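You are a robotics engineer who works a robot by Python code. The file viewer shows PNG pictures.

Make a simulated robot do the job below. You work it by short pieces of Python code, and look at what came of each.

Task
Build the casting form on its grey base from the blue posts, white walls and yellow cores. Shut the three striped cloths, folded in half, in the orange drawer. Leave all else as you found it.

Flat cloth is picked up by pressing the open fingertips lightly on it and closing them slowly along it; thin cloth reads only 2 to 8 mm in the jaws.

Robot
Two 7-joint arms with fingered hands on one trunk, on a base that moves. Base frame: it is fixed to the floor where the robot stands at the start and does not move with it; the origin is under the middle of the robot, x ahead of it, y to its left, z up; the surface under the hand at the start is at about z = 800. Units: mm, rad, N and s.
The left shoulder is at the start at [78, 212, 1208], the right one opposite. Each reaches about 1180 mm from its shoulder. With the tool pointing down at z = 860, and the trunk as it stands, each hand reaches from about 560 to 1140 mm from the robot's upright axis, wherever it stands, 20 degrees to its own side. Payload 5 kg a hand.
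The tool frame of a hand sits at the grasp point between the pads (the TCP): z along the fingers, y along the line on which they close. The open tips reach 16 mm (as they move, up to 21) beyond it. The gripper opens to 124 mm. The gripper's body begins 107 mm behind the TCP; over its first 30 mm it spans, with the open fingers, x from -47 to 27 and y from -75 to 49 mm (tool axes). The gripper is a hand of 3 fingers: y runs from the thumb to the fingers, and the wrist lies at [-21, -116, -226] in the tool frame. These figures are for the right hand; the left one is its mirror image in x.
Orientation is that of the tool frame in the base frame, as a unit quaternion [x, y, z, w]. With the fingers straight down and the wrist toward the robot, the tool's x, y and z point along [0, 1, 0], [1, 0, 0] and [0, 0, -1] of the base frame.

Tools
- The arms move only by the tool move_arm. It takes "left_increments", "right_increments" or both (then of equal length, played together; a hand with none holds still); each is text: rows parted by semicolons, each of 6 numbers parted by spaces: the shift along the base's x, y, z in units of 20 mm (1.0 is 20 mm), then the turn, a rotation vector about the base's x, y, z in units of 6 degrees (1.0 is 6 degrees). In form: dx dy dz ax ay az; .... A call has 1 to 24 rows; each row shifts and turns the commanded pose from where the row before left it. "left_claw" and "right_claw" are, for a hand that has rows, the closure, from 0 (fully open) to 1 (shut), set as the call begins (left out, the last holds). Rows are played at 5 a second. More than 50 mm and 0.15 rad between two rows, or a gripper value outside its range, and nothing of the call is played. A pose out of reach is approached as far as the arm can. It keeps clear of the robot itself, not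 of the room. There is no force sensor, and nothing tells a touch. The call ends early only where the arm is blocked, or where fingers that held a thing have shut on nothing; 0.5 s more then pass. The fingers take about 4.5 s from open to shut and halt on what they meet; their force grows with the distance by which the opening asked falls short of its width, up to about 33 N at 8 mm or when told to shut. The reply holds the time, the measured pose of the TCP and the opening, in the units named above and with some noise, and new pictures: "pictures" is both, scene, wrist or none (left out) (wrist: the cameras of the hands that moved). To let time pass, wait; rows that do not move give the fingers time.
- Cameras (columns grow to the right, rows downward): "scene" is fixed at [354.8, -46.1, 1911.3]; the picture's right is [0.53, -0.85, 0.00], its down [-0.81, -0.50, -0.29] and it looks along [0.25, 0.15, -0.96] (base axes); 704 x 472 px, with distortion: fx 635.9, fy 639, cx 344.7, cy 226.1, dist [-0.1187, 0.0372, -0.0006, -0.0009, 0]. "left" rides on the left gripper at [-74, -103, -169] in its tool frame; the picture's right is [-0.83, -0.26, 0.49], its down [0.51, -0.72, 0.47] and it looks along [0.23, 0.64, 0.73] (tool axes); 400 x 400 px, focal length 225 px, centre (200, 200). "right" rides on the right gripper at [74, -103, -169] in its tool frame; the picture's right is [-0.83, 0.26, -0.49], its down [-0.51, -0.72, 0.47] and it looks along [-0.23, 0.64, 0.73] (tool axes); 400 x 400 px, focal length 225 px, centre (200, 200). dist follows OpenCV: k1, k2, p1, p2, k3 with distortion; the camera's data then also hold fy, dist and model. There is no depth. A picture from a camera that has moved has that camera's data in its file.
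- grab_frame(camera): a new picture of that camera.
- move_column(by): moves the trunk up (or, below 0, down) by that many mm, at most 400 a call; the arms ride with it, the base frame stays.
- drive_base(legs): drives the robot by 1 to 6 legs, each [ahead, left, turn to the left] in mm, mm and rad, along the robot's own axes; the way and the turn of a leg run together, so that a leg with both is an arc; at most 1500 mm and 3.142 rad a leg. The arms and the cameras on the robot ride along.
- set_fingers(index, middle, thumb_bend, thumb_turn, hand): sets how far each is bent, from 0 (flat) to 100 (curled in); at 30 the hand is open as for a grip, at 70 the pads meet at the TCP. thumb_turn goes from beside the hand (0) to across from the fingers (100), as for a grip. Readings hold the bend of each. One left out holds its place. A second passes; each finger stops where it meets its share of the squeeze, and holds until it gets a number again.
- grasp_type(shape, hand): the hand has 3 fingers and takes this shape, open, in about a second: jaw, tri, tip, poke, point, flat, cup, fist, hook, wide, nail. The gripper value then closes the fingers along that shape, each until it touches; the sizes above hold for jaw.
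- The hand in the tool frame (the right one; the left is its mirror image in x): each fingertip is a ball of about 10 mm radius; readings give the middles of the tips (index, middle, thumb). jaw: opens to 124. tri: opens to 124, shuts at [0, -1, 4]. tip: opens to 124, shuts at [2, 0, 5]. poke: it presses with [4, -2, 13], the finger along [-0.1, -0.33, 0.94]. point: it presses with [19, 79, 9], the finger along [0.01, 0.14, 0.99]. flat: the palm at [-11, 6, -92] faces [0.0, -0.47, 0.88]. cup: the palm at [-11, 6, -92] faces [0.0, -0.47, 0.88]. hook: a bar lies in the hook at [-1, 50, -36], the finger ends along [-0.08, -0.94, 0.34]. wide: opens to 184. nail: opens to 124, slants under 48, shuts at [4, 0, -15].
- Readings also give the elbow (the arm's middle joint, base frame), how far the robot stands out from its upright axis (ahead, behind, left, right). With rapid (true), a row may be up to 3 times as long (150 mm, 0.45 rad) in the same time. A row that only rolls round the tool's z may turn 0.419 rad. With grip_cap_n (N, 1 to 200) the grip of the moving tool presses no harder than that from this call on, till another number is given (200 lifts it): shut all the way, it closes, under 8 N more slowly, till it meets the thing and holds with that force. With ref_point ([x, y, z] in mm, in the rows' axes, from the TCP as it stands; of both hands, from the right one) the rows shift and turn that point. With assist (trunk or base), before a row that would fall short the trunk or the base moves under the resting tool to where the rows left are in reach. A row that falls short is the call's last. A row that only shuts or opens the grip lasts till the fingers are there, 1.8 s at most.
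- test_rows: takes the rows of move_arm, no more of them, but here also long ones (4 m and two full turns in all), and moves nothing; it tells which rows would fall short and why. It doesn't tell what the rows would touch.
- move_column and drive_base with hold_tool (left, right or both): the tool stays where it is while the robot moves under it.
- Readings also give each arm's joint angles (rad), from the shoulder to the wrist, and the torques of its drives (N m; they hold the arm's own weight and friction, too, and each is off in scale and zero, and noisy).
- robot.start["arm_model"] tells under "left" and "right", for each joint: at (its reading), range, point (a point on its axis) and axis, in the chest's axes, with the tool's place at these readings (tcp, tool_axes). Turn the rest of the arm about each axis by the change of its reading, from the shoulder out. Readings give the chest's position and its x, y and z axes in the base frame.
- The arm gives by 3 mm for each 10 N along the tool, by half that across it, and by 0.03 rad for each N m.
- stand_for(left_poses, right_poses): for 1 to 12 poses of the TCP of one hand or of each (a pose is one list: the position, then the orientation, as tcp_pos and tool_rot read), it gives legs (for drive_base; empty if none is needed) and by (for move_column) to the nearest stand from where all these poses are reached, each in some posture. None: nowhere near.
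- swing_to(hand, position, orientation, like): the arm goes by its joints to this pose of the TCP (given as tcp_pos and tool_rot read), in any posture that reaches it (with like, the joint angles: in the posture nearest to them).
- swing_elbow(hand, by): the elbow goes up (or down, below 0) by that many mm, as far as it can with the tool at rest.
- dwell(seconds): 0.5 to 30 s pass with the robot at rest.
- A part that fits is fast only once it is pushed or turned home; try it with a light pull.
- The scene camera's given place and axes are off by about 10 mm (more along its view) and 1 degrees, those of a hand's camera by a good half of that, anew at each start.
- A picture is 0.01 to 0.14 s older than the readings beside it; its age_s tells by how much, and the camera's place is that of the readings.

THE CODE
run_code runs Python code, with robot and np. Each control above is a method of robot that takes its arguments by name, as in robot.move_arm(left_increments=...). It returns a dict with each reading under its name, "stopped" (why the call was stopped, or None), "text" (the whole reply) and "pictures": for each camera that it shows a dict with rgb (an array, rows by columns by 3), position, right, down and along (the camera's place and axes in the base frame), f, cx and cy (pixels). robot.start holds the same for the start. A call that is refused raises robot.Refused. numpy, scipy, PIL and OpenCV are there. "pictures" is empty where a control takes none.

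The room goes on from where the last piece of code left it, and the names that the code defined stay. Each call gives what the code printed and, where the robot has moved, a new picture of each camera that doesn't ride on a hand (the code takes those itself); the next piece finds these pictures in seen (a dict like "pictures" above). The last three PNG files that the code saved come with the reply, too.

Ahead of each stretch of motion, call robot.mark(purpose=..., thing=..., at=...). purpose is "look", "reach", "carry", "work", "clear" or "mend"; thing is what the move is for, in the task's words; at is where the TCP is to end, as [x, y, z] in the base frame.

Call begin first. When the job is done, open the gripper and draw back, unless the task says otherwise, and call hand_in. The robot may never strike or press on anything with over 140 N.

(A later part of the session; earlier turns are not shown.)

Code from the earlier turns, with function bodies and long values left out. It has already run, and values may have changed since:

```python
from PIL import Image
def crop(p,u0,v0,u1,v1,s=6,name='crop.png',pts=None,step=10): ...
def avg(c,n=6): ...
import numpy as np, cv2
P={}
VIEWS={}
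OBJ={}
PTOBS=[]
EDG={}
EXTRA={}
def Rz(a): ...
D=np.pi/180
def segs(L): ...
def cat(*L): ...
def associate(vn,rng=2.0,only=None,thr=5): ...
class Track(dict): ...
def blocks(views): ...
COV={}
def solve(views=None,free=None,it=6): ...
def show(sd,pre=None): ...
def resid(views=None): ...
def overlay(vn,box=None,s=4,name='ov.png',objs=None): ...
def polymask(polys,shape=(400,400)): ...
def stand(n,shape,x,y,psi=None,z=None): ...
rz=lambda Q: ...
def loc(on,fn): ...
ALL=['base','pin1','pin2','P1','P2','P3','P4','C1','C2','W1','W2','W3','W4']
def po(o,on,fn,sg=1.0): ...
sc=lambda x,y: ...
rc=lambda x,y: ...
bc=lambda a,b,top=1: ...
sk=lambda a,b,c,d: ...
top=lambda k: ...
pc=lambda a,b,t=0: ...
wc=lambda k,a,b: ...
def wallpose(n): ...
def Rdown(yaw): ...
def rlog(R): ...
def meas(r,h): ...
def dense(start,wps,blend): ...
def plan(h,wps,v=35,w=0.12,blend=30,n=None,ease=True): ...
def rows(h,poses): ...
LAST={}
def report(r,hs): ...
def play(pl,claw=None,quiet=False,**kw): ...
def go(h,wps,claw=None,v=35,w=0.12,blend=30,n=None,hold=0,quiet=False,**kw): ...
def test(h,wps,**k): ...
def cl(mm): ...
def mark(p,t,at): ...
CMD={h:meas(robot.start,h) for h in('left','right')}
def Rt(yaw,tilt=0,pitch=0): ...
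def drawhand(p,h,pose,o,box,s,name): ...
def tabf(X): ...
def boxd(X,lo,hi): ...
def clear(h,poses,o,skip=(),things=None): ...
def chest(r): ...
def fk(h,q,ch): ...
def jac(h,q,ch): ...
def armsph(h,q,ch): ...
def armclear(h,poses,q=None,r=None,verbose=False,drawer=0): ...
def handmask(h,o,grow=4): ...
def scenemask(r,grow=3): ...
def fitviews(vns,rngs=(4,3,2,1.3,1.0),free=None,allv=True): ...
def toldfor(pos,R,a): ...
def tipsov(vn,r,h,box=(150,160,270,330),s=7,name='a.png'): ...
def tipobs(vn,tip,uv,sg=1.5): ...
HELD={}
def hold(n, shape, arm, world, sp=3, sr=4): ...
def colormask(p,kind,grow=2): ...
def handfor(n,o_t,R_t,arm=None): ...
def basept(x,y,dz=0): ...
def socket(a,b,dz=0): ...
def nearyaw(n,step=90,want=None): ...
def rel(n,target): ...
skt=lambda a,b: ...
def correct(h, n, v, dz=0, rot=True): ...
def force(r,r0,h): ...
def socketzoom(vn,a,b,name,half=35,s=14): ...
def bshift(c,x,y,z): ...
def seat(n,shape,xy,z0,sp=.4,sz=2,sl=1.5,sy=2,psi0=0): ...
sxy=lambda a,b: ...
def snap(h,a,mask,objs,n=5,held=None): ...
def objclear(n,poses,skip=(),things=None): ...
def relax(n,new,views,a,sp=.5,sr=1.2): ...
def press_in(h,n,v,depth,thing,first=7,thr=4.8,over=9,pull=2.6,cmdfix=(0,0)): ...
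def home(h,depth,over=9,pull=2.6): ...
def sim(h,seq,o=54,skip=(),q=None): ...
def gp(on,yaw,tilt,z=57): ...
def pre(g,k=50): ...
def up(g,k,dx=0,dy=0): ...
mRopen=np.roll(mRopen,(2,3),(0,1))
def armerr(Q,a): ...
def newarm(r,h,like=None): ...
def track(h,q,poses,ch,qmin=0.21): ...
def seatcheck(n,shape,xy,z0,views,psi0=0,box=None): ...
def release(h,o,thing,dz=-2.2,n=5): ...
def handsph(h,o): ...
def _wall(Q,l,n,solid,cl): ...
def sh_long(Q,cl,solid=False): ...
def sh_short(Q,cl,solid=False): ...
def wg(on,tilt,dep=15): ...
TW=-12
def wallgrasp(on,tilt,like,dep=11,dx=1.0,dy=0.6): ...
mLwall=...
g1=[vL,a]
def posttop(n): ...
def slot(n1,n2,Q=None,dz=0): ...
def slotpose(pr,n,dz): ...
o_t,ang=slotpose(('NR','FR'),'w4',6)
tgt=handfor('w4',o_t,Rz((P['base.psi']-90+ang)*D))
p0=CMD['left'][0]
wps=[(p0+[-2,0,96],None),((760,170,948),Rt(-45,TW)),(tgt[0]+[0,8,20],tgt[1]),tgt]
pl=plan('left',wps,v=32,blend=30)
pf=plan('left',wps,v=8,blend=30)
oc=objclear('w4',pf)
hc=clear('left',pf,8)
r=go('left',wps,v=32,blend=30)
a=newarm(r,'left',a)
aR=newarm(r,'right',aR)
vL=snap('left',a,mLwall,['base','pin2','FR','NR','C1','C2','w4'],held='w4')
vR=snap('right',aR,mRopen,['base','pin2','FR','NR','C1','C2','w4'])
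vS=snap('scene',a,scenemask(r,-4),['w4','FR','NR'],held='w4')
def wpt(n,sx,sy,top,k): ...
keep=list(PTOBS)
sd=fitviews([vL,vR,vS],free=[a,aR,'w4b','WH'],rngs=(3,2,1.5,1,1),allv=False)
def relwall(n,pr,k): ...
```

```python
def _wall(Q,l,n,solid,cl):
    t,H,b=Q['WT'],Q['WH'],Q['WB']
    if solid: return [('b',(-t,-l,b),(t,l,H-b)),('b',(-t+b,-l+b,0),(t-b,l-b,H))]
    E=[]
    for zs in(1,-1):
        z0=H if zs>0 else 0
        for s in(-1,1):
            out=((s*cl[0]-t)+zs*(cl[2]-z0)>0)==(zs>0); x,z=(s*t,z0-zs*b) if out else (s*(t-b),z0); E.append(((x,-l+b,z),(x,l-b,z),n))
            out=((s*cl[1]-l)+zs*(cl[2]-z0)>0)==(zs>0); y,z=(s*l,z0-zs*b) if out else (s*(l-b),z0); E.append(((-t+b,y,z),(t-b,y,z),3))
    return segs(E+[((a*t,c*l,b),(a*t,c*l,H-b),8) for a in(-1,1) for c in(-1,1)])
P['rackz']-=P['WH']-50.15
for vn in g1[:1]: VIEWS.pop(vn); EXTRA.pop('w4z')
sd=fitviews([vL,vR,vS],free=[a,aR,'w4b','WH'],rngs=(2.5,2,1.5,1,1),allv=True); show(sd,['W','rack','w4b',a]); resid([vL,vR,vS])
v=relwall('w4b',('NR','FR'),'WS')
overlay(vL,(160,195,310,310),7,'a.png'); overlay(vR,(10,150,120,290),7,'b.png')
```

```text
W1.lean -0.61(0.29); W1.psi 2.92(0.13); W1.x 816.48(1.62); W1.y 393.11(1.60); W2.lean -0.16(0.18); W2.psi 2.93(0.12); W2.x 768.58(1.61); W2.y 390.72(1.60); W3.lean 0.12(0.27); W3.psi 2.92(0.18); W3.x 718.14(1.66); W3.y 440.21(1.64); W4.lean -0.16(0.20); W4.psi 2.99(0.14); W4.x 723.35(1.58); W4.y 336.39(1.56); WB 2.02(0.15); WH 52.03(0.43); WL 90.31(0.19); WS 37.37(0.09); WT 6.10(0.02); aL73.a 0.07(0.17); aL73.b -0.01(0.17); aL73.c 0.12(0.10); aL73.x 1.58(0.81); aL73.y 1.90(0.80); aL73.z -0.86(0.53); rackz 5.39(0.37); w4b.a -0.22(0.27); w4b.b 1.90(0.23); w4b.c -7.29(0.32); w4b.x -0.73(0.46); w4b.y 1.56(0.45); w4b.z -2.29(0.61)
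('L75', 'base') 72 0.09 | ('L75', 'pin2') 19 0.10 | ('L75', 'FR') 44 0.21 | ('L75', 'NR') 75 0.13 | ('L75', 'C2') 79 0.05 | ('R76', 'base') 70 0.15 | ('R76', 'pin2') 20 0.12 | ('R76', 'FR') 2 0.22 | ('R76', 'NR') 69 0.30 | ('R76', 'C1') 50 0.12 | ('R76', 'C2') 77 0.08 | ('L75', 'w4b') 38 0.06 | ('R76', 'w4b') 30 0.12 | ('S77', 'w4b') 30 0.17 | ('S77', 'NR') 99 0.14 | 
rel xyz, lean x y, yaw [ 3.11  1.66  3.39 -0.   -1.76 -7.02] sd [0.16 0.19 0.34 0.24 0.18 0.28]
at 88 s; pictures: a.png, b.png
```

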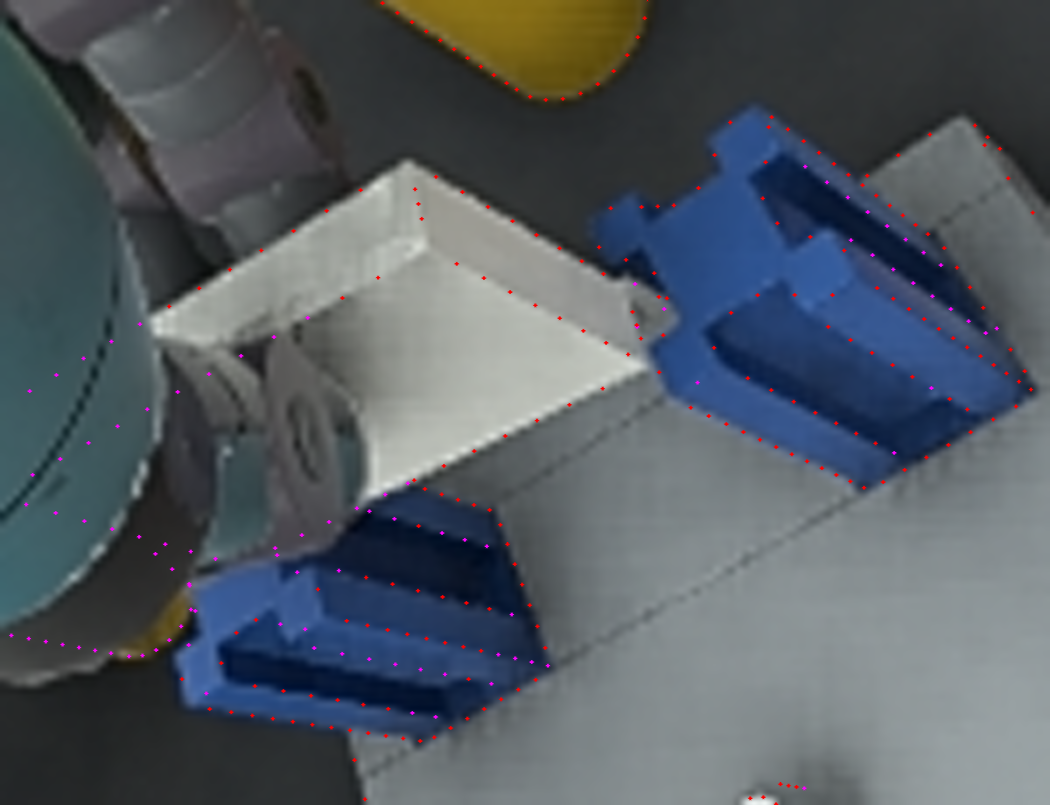

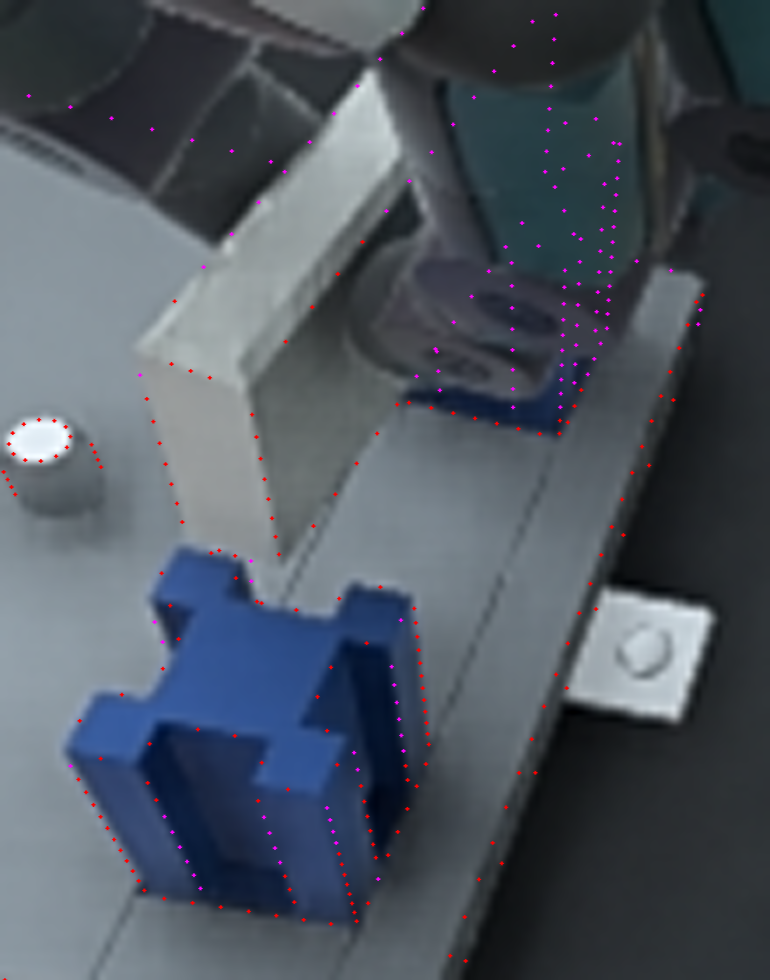

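```python
tg=correct('left','w4b',v,0.4); r=play({'left':plan('left',[tg],v=3,w=.05)})
def remeasure(n,new,h,a,specs,pr,k,sp=1.0,sr=2.5):
    r=LAST['r']; a2=newarm(r,h,a); vs=[]; fr=[a2]
    for cam,like,mask,objs in specs:
        aa=a2 if cam in(h,'scene') else newarm(r,cam,like)
        vn=snap(cam,aa,mask,objs+[n]); HELD[n]['arm'][vn]=a2; vs.append(vn)
        if aa not in fr: fr.append(aa)
    HELD[n]['cur']=a2; relax(n,new,vs,a2,sp,sr)
    sd=fitviews(vs,free=fr+[new],rngs=(2.5,2,1.5,1,1),allv=False); show(sd,[new]); v=relwall(new,pr,k); return a2,vs,v
specs=[('left',None,mLwall,['base','pin2','FR','NR','C2']),('right',aR,VIEWS[vR]['mask'],['base','pin2','FR','NR','C1','C2']),('scene',None,VIEWS[vS]['mask'],['NR'])]
a,vs,v=remeasure('w4b','w4c','left',a,specs,('NR','FR'),'WS')
overlay(vs[0],(160,195,310,310),7,'a.png'); overlay(vs[1],(10,150,120,290),7,'b.png')
```

```text
t=89.1 left pos [783.2  14.1 928.7] err [-0.03 -0.6   0.11] rot [ 0.11 -0.29 -0.03] w 5.9 elbow [433.0, 456.9, 1093.9]
   q [1.206, 0.04, -0.99, 1.164, 1.028, -1.042, -0.653] tq [33.64, -5.17, 16.94, 9.69, 0.37, 1.27, 0.42] tips [[-11.7, 12.2, 5.7], [16.1, 14.0, 4.7], [0.4, -12.8, 2.5]]
w4c.a -0.06(0.23); w4c.b -0.23(0.18); w4c.c 4.54(0.24); w4c.x 0.47(0.15); w4c.y -2.33(0.13); w4c.z -0.97(0.20)
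rel xyz, lean x y, yaw [-1.44 -0.72  1.75 -0.09 -0.14  4.32] sd [0.15 0.18 0.22 0.22 0.18 0.24]
at 89 s; pictures: scene, a.png, b.png
```

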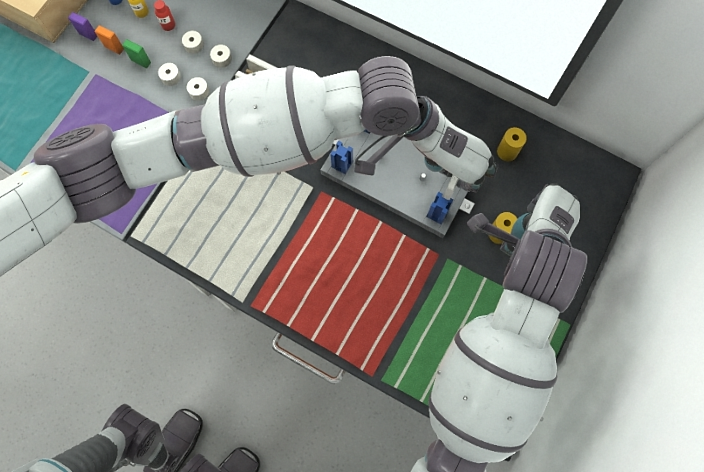

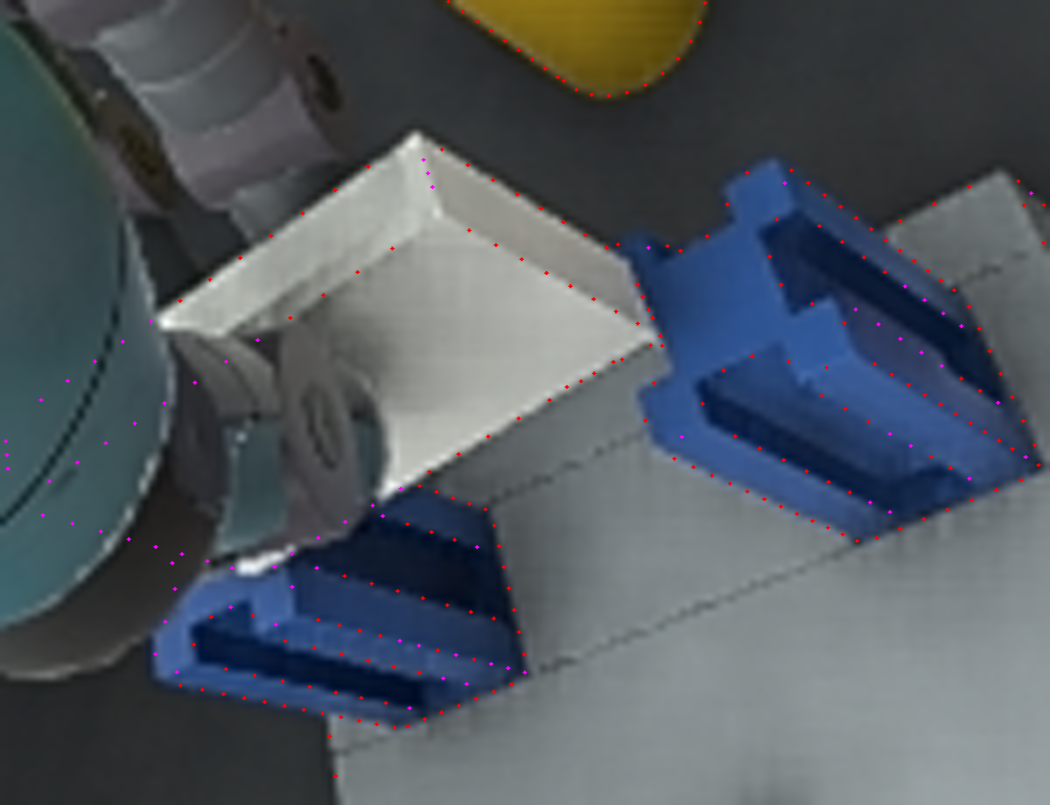

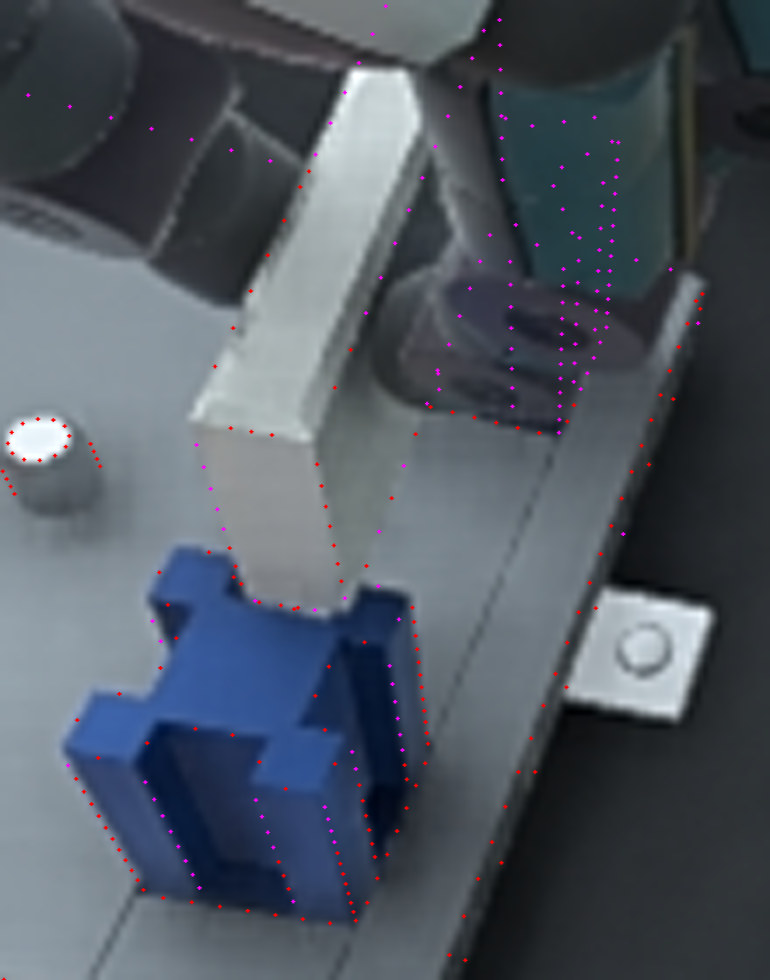

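```python
tg=correct('left','w4c',v,0.0); r=play({'left':plan('left',[tg],v=2,w=.03)})
a,vs,v=remeasure('w4c','w4d','left',a,specs,('NR','FR'),'WS')
overlay(vs[0],(160,195,310,310),7,'a.png'); overlay(vs[1],(10,150,120,290),7,'b.png')
```

```text
t=90.3 left pos [784.8  15.6 928.8] err [ 0.09 -0.12  0.21] rot [-0.05  0.05  0.09] w 6.6 elbow [436.1, 453.1, 1098.9]
   q [1.216, 0.031, -0.976, 1.122, 1.103, -1.061, -0.768] tq [34.15, -6.01, 16.22, 9.4, 0.41, 1.09, 0.51] tips [[-7.6, 13.1, 5.5], [16.8, 12.5, 3.8], [0.4, -12.8, 2.5]]
w4d.a -2.97(0.23); w4d.b 1.25(0.24); w4d.c 1.68(0.37); w4d.x 0.76(0.19); w4d.y -0.56(0.14); w4d.z -0.13(0.23)
rel xyz, lean x y, yaw [-2.89  0.48  1.86  3.37 -1.07  1.84] sd [0.2  0.21 0.24 0.23 0.24 0.37]
at 90 s; pictures: scene, a.png, b.png
```

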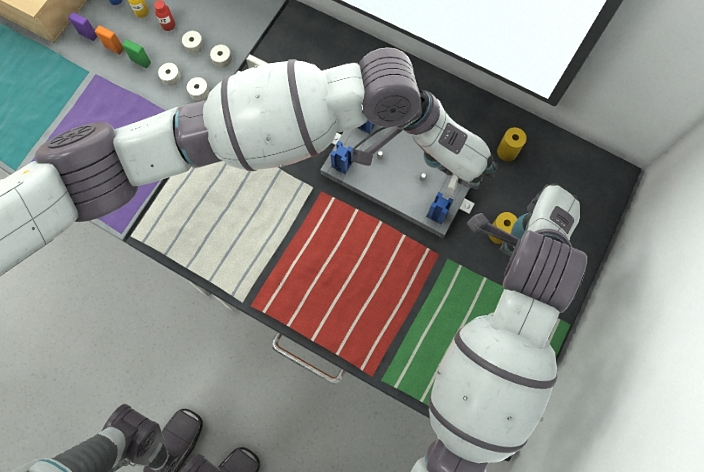

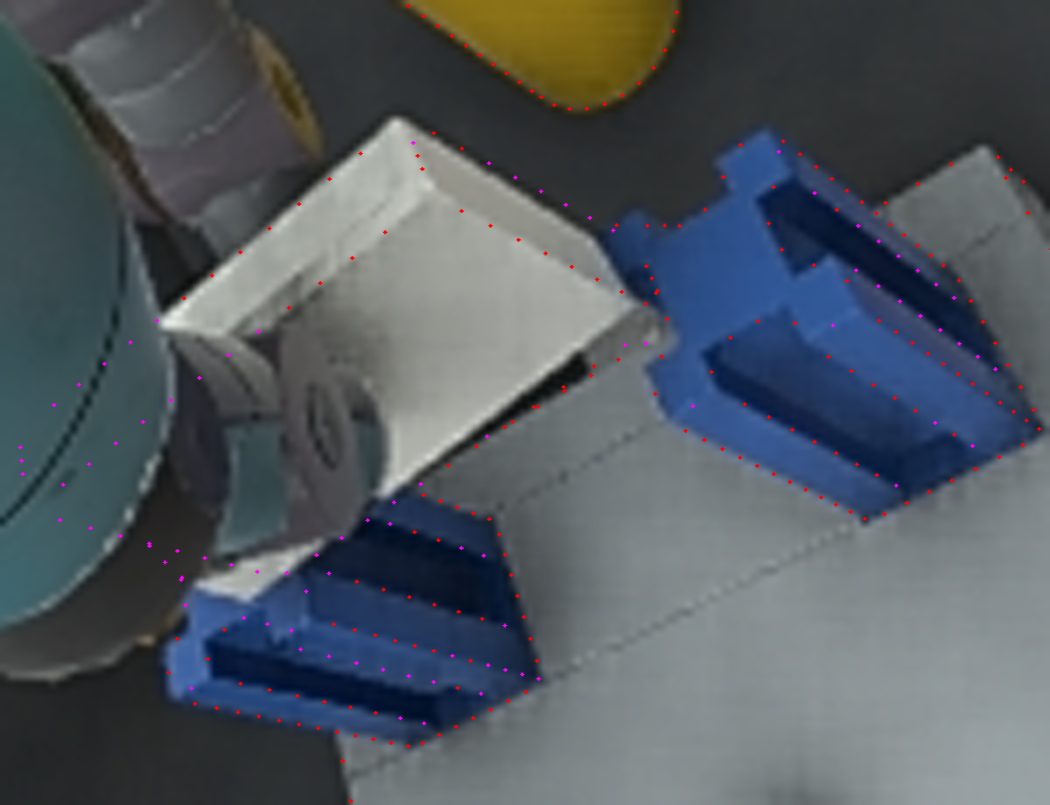

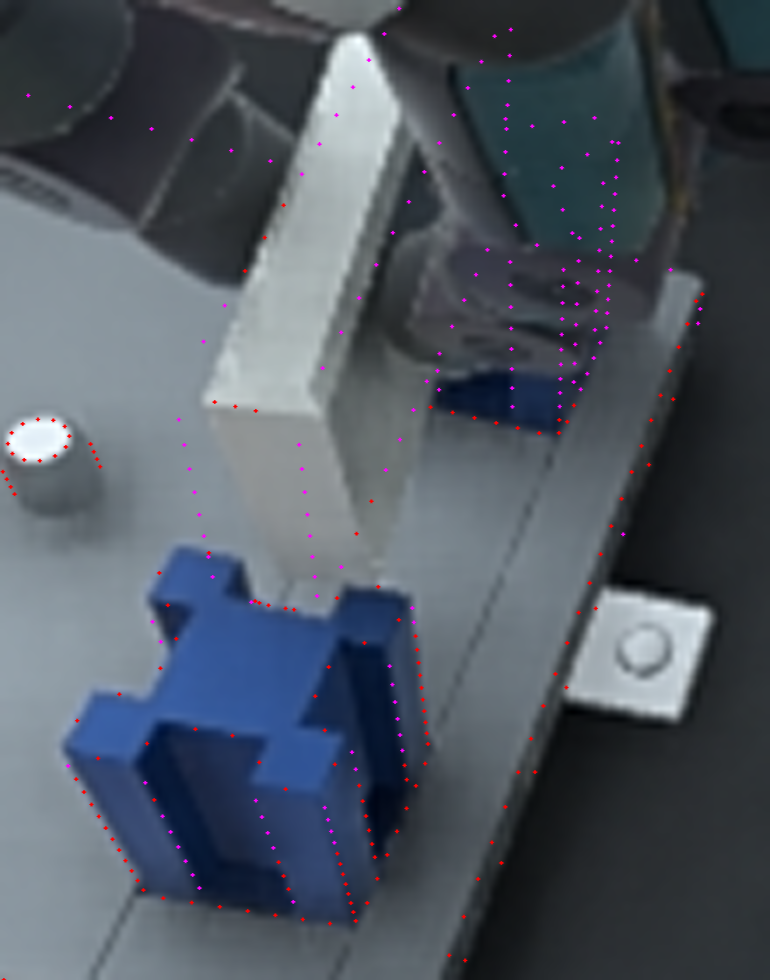

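```python
ims=[VIEWS[vs[0]]['p']]
for i in range(3):
    r=play({'left':[CMD['left']]*3},grip_cap_n=12,quiet=True); print(r['time_s'],r['left_grip_width'],r['left_bend'],r['left_fingertips']); ims.append(avg('left',2))
Image.fromarray(np.vstack([np.hstack([crop(x,165,190,275,300,5,None) for x in ims[k:k+2]]) for k in(0,2)])).save('a.png')
```

```text
91.4 7.9 [68.0, 68.0, 68.0, 100.0] [[-8.4, 13.0, 4.5], [16.6, 13.0, 3.9], [-0.6, -14.6, 3.2]]
92.1 7.9 [68.0, 68.0, 68.0, 100.0] [[-8.4, 13.0, 4.5], [16.6, 13.0, 3.9], [-0.6, -14.6, 3.2]]
92.8 7.9 [68.0, 68.0, 68.0, 100.0] [[-8.4, 13.0, 4.5], [16.6, 13.0, 3.9], [-0.6, -14.6, 3.2]]
at 93 s; pictures: scene, a.png
```

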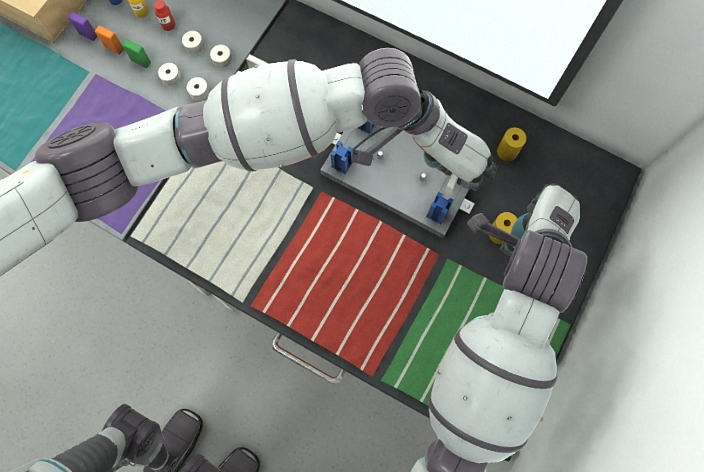

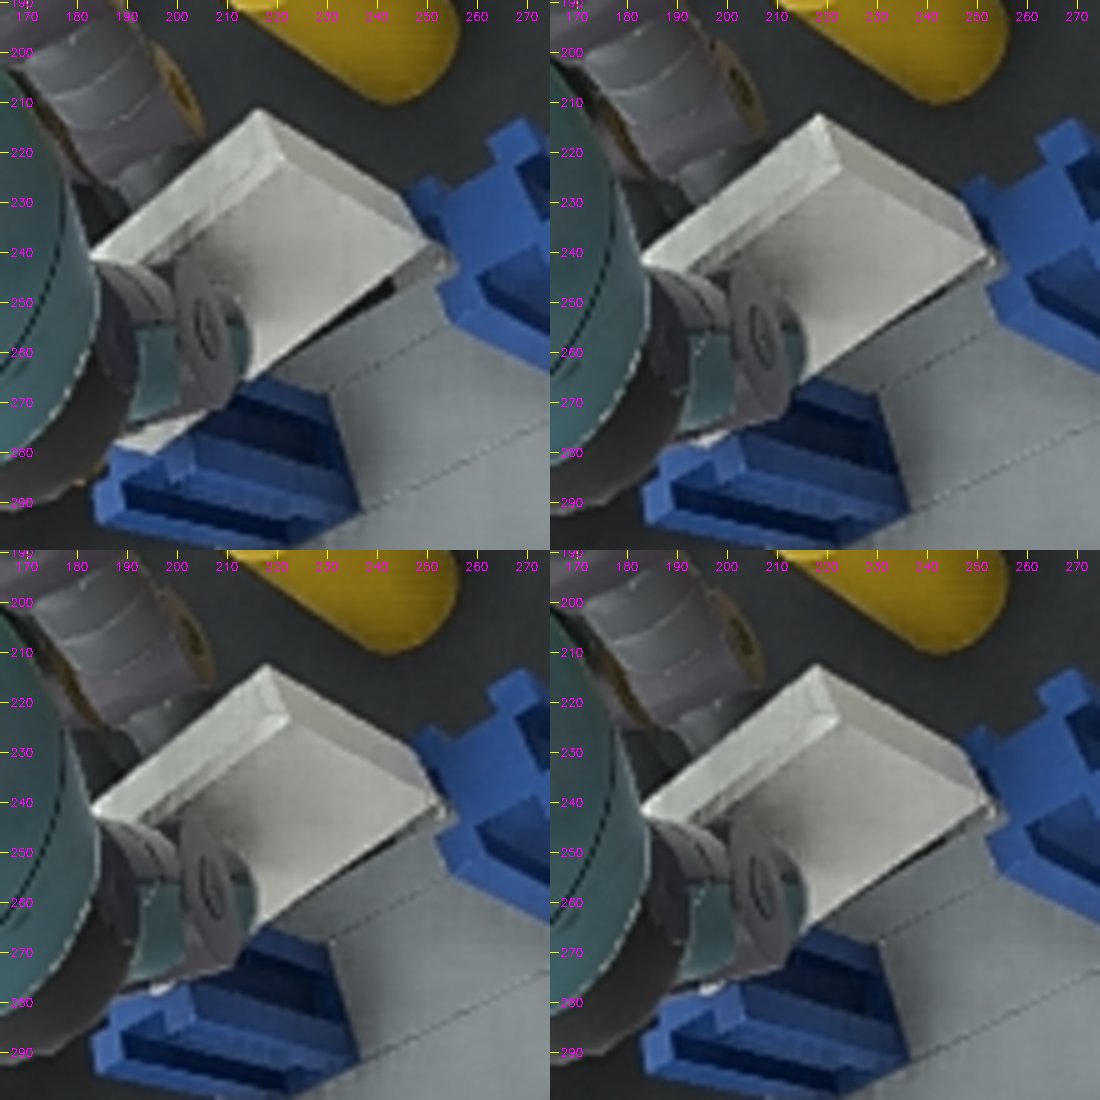

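```python
def score(vs,n):
    s=0
    for f,rob,k in blocks(vs):
        if rob and k[1]==n: e=EDG[k]; rr=f(P)/e['w']; s+=(np.exp(-(rr/.35)**2)*e['w']*.35).sum()
    return s
def multistart(vs,n,starts):
    best=None; base_={c_:P[n+'.'+c_] for c_ in 'xyzabc'}
    for st_ in starts:
        for c_ in 'xyzabc': P[n+'.'+c_]=base_[c_]+st_.get(c_,0)
        for rng in(3,2.5,2,1.5,1,1):
            for vn in vs: associate(vn,rng,only=[n])
            solve(vs,free=[n],it=2)
        s=score(vs,n); cur={c_:P[n+'.'+c_] for c_ in 'xyzabc'}
        if best is None or s>best[0]: best=(s,cur)
    for c_ in 'xyzabc': P[n+'.'+c_]=best[1][c_]
    for vn in vs: associate(vn,1,only=[n])
    return best[0]
def remeasure(n,new,h,a,specs,pr,k,sp=2.0,sr=5,yaws=(0,-4,4),r=None):
    r=r or LAST['r']; a2=newarm(r,h,a); vs=[]; fr=[a2]
    for cam,like,mask,objs in specs:
        aa=a2 if cam in(h,'scene') else newarm(r,cam,like)
        vn=snap(cam,aa,mask,list(objs)); VIEWS[vn]['occ']=[n]; HELD[n]['arm'][vn]=a2; vs.append(vn)
        if aa not in fr: fr.append(aa)
    HELD[n]['cur']=a2
    fitviews(vs,free=fr,rngs=(3,2,1.5,1),allv=False)
    for vn in vs: VIEWS[vn]['objs'].append(n); VIEWS[vn]['occ']=[]
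    relax(n,new,vs,a2,sp,sr); s=multistart(vs,new,[{'c':y} for y in yaws])
    sd=fitviews(vs,free=fr+[new],rngs=(1,),allv=False); show(sd,[new]); print('score',s); v=relwall(new,pr,k) if pr else None; return a2,vs,v
for vn in vs: VIEWS.pop(vn)
a,vs,v=remeasure('w4c','w4e','left',a,specs,('NR','FR'),'WS',yaws=(0,4,8))
overlay(vs[0],(160,195,310,310),7,'a.png'); overlay(vs[1],(10,150,120,290),7,'b.png')
```

```text
w4e.a 0.46(0.21); w4e.b -1.91(0.18); w4e.c 4.33(0.26); w4e.x -0.35(0.17); w4e.y 0.37(0.12); w4e.z 0.38(0.21)
score 62.57777961225339
rel xyz, lean x y, yaw [ 0.48 -0.43  2.23 -0.11  2.02  4.46] sd [0.15 0.19 0.22 0.21 0.18 0.26]
at 93 s; pictures: a.png, b.png
```

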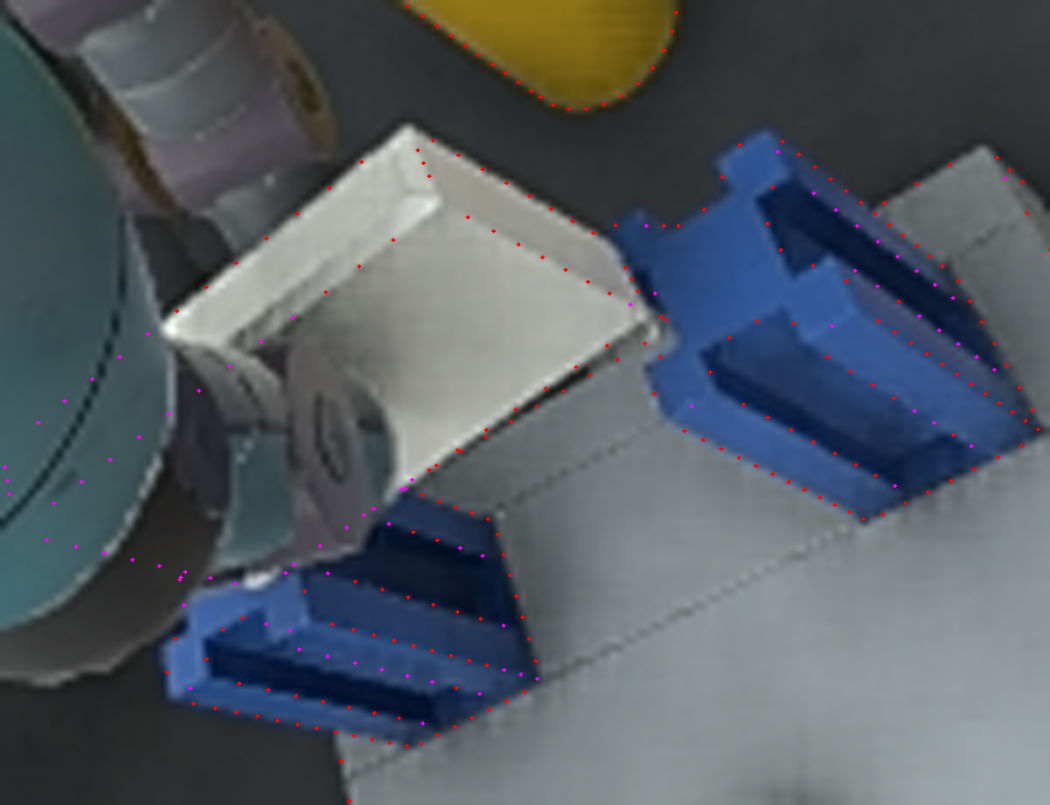

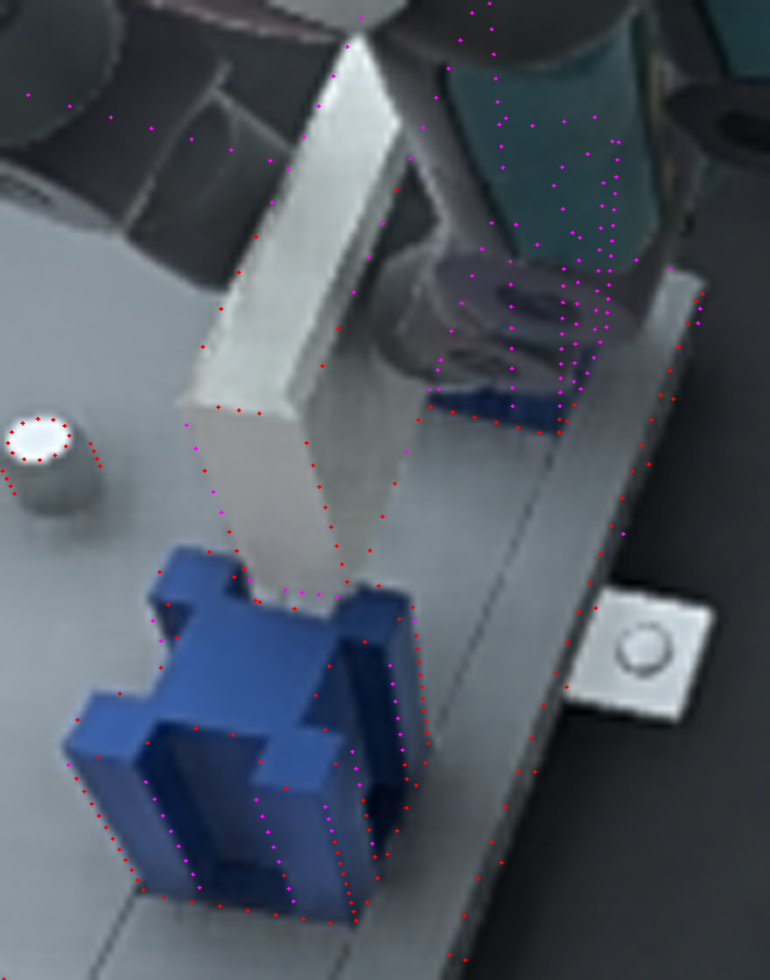

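```python
tips0=np.array(LAST['r']['left_fingertips']); r0=LAST['r']; zrim=meas(r0,'left')[0][2]-v[2]
tg=correct('left','w4e',v,0.3); r=play({'left':plan('left',[tg],v=2,w=.035)})
a,vs,v=remeasure('w4e','w4f','left',a,specs,('NR','FR'),'WS',sp=.7,sr=1.5,yaws=(0,))
def ends(v,half,along):
    k=1 if along=='x' else 0; return abs(v[k])+abs(v[5])*D*half, abs(v[1-k])
e=ends(v,37,'x'); print(e)
if e[0]<1.6 and e[1]<1.3:
    r0=r; zrim=meas(r0,'left')[0][2]-v[2]; tg=correct('left','w4f',v,0); mark('work','white wall',tg[0]-[0,0,62])
    r=play({'left':[bshift(tg,0,0,-k) for k in(.3,v[2]+.5,v[2]+3,v[2]+5.5,v[2]+8)]}); print('in',zrim-meas(r,'left')[0][2],force(r,r0,'left'))
crop(avg('left',2),160,195,310,310,6,'a.png'); crop(avg('right',2),10,150,120,290,6,'b.png')
```

```text
t=94.0 left pos [784.3  14.6 928.1] err [-0.12 -0.25 -0.22] rot [-0.04  0.24  0.24] w 7.9 elbow [441.0, 442.9, 1107.9]
   q [1.241, 0.01, -0.983, 1.073, 1.15, -1.105, -0.857] tq [34.92, -5.42, 16.08, 9.68, 0.42, 1.08, 0.5] tips [[-8.4, 13.0, 4.5], [16.6, 13.0, 3.9], [-0.6, -14.6, 3.2]]
w4f.a -0.12(0.20); w4f.b -0.15(0.17); w4f.c 0.13(0.25); w4f.x -0.21(0.16); w4f.y -0.20(0.10); w4f.z 0.07(0.20)
score 64.25563287497289
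rel xyz, lean x y, yaw [-0.58 -0.06  1.6   0.35  0.1   0.29] sd [0.14 0.17 0.21 0.2  0.17 0.25]
(np.float64(0.24980536774201126), np.float64(0.5790599648902688))
t=95.3 left pos [784.4  14.8 919. ] err [-0.35 -0.06  0.28] rot [ 0.01  0.13 -0.02] w 7.9 elbow [440.0, 441.9, 1106.1]
   q [1.234, 0.007, -0.986, 1.061, 1.148, -1.094, -0.878] tq [34.54, -6.21, 16.19, 9.3, 0.48, 1.08, 0.48] tips [[-8.4, 13.0, 4.5], [16.6, 13.0, 3.9], [-0.6, -14.6, 3.2]]
in 7.504665761503361 [ 0.89 -1.38 -0.95]
at 95 s; pictures: scene, a.png, b.png
```

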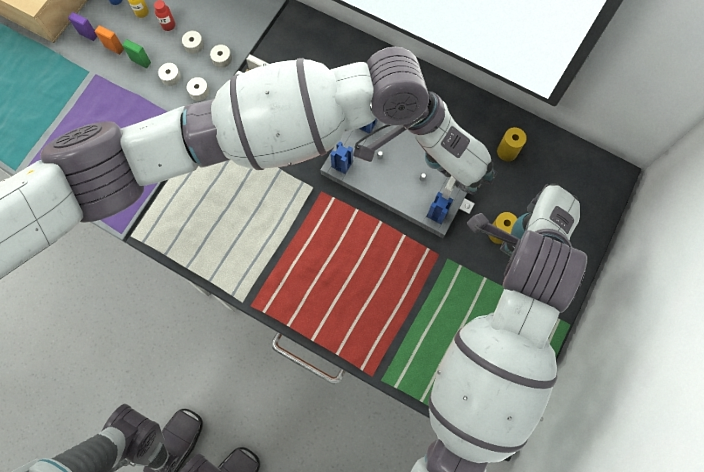

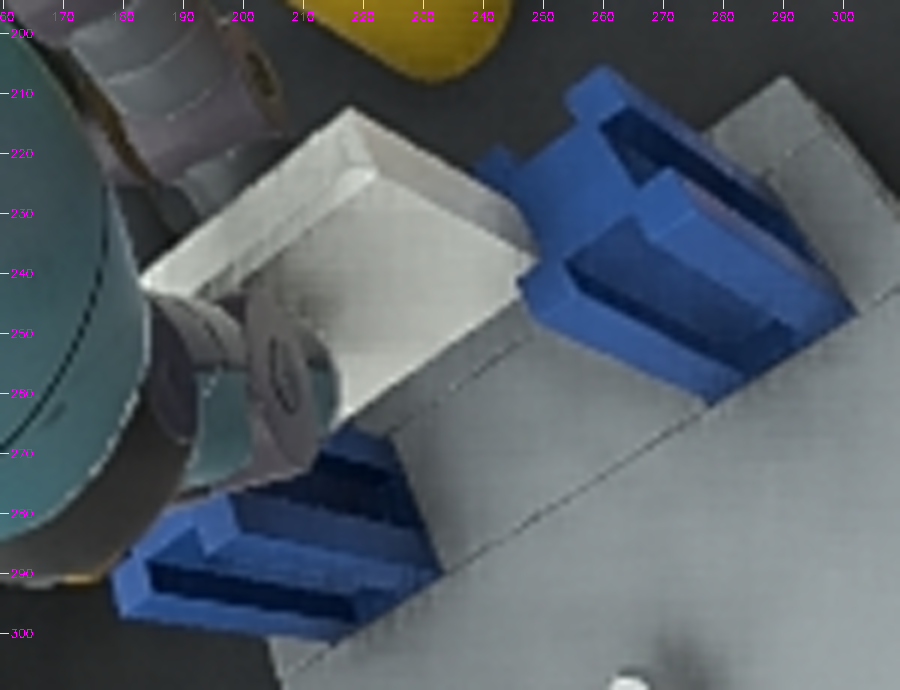

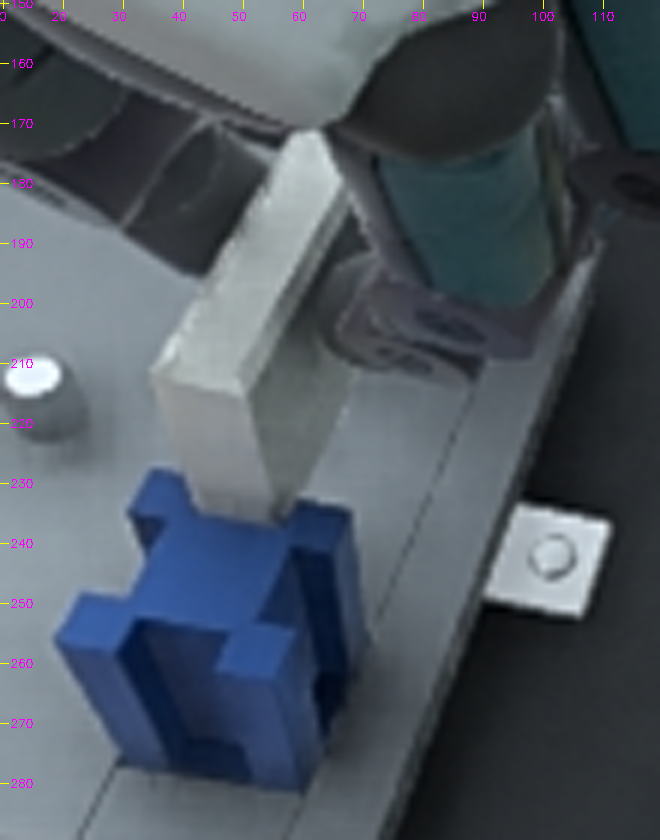

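```python
c=CMD['left']; tot=c[0][2]-(zrim-60.2-3.5); endp=bshift(c,0,0,-tot+3.5); t_=armerr(P,a)[0]
print(clear('left',[(endp[0]+t_,endp[1])],12),clear('left',[(endp[0]+t_,endp[1])],28))
r=play({'left':plan('left',[bshift(c,-.3,0,-tot)],v=9)}); print('in',zrim-meas(r,'left')[0][2],force(r,r0,'left'))
crop(avg('left',2),140,160,310,320,6,'a.png'); crop(avg('right',2),10,150,130,300,6,'b.png')
```

```text
{'base': 25, 'FR': 8, 'NR': 11} {'base': 22, 'FR': 11, 'NR': 13}
t=97.1 left pos [784.5  14.4 866. ] err [ 0.05 -0.45  3.2 ] rot [ 0.01  0.01 -0.02] w 8.2 elbow [429.9, 433.1, 1090.9]
   q [1.199, -0.01, -1.007, 0.981, 1.161, -1.025, -0.949] tq [31.47, -5.61, 13.29, 7.92, 0.15, 0.77, 0.37] tips [[-8.4, 13.0, 4.5], [16.6, 13.0, 3.9], [-0.6, -14.6, 3.2]]
in 60.50466576150336 [ 0.78 -2.12 -5.7 ]
at 97 s; pictures: scene, a.png, b.png
```

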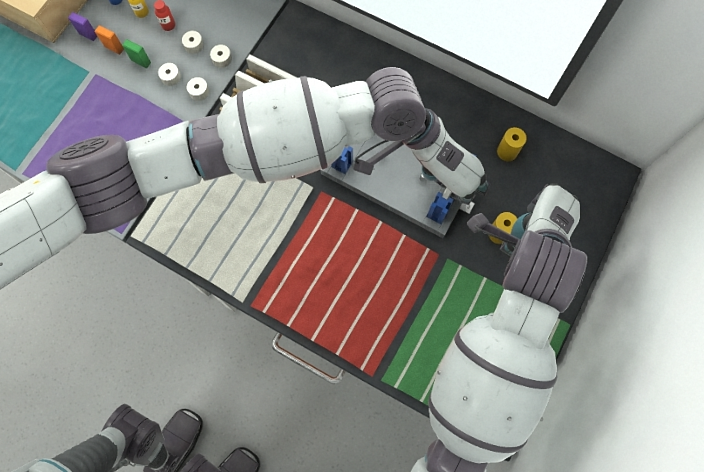

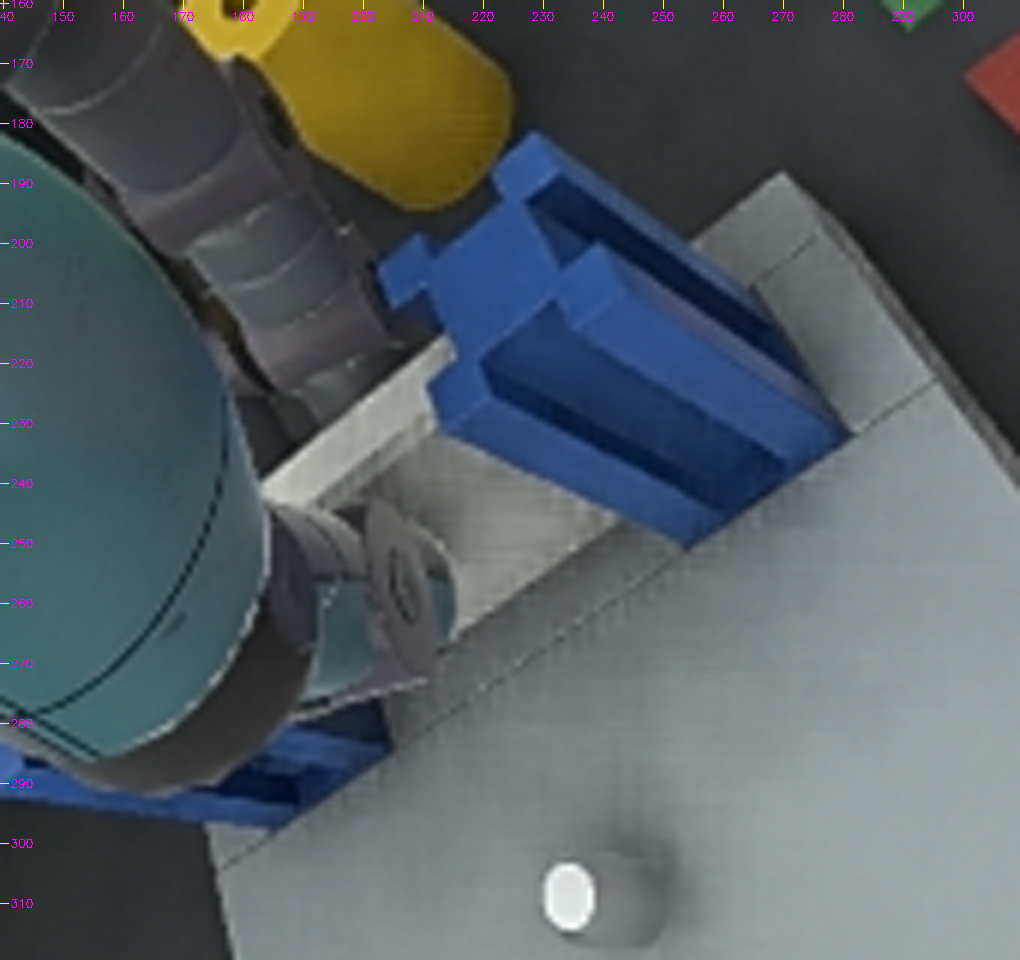

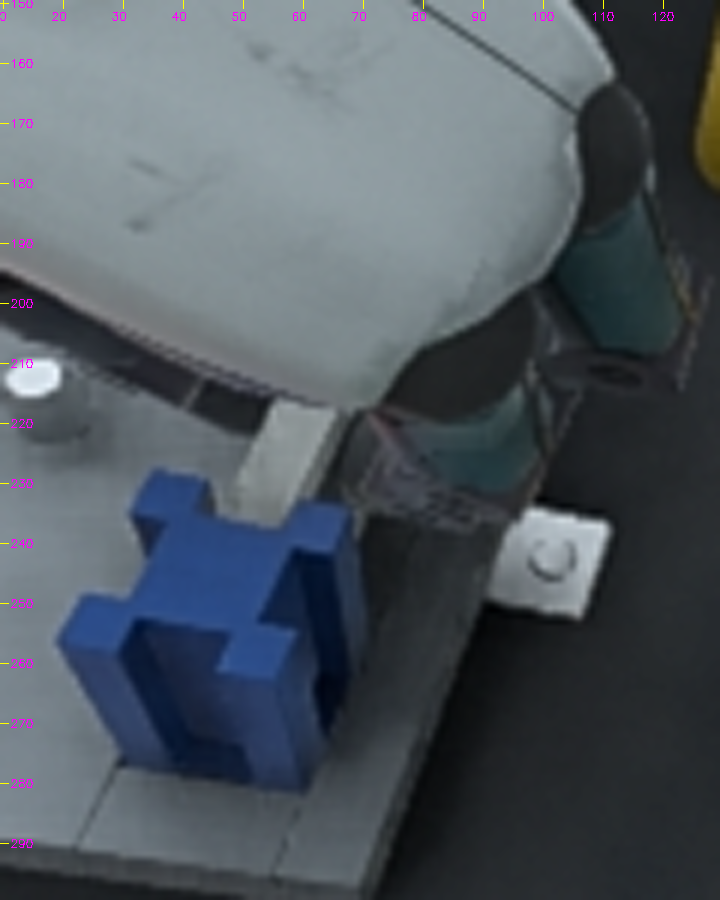

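```python
c=CMD['left']; zb=meas(r,'left')[0][2]
r=play({'left':[bshift(c,0,0,-2),bshift(c,0,0,-4)]}); print('in',zrim-meas(r,'left')[0][2],force(r,r0,'left'))
vs=seatcheck('WR',sh_short,lambda Q:(0,-Q['SY']),0,[('left',a,mLwall,['base','pin2','FR','NR','C2'])],psi0=90)
c=CMD['left']; upv=zb+1.8-c[0][2]
r=play({'left':[bshift(c,0,0,upv*k) for k in(.4,.8,1)]}); print('in',zrim-meas(r,'left')[0][2],force(r,r0,'left'))
overlay(vs[0],(140,160,310,320),6,'a.png')
```

```text
t=97.7 left pos [784.3  13.9 865.3] err [-0.15 -0.95  6.5 ] rot [-0.23 -0.21  0.08] w 8.6 elbow [428.9, 432.7, 1090.2]
   q [1.196, -0.01, -1.007, 0.983, 1.159, -1.019, -0.951] tq [27.24, -4.5, 9.88, 6.52, 0.07, -0.07, 0.44] tips [[-8.4, 13.0, 4.5], [16.6, 13.0, 3.9], [-0.6, -14.6, 3.2]]
in 61.204665761503406 [ -1.8   -1.35 -10.23]
WR.a 0.07(0.39); WR.b -0.34(1.25); WR.c -0.25(1.00); WR.x -0.00(0.40); WR.y -0.10(0.35); WR.z 0.60(0.68)
t=98.9 left pos [784.4  14.2 868.2] err [-0.05 -0.65  0.4 ] rot [-0.11  0.01  0.08] w 8.6 elbow [430.0, 433.9, 1091.1]
   q [1.199, -0.007, -1.005, 0.991, 1.155, -1.028, -0.942] tq [34.12, -6.69, 15.12, 9.75, 0.56, 0.98, 0.45] tips [[-8.4, 13.0, 4.5], [16.6, 13.0, 3.9], [-0.6, -14.6, 3.2]]
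in 58.304665761503315 [-0.33 -1.56 -1.16]
at 99 s; pictures: scene, a.png
```

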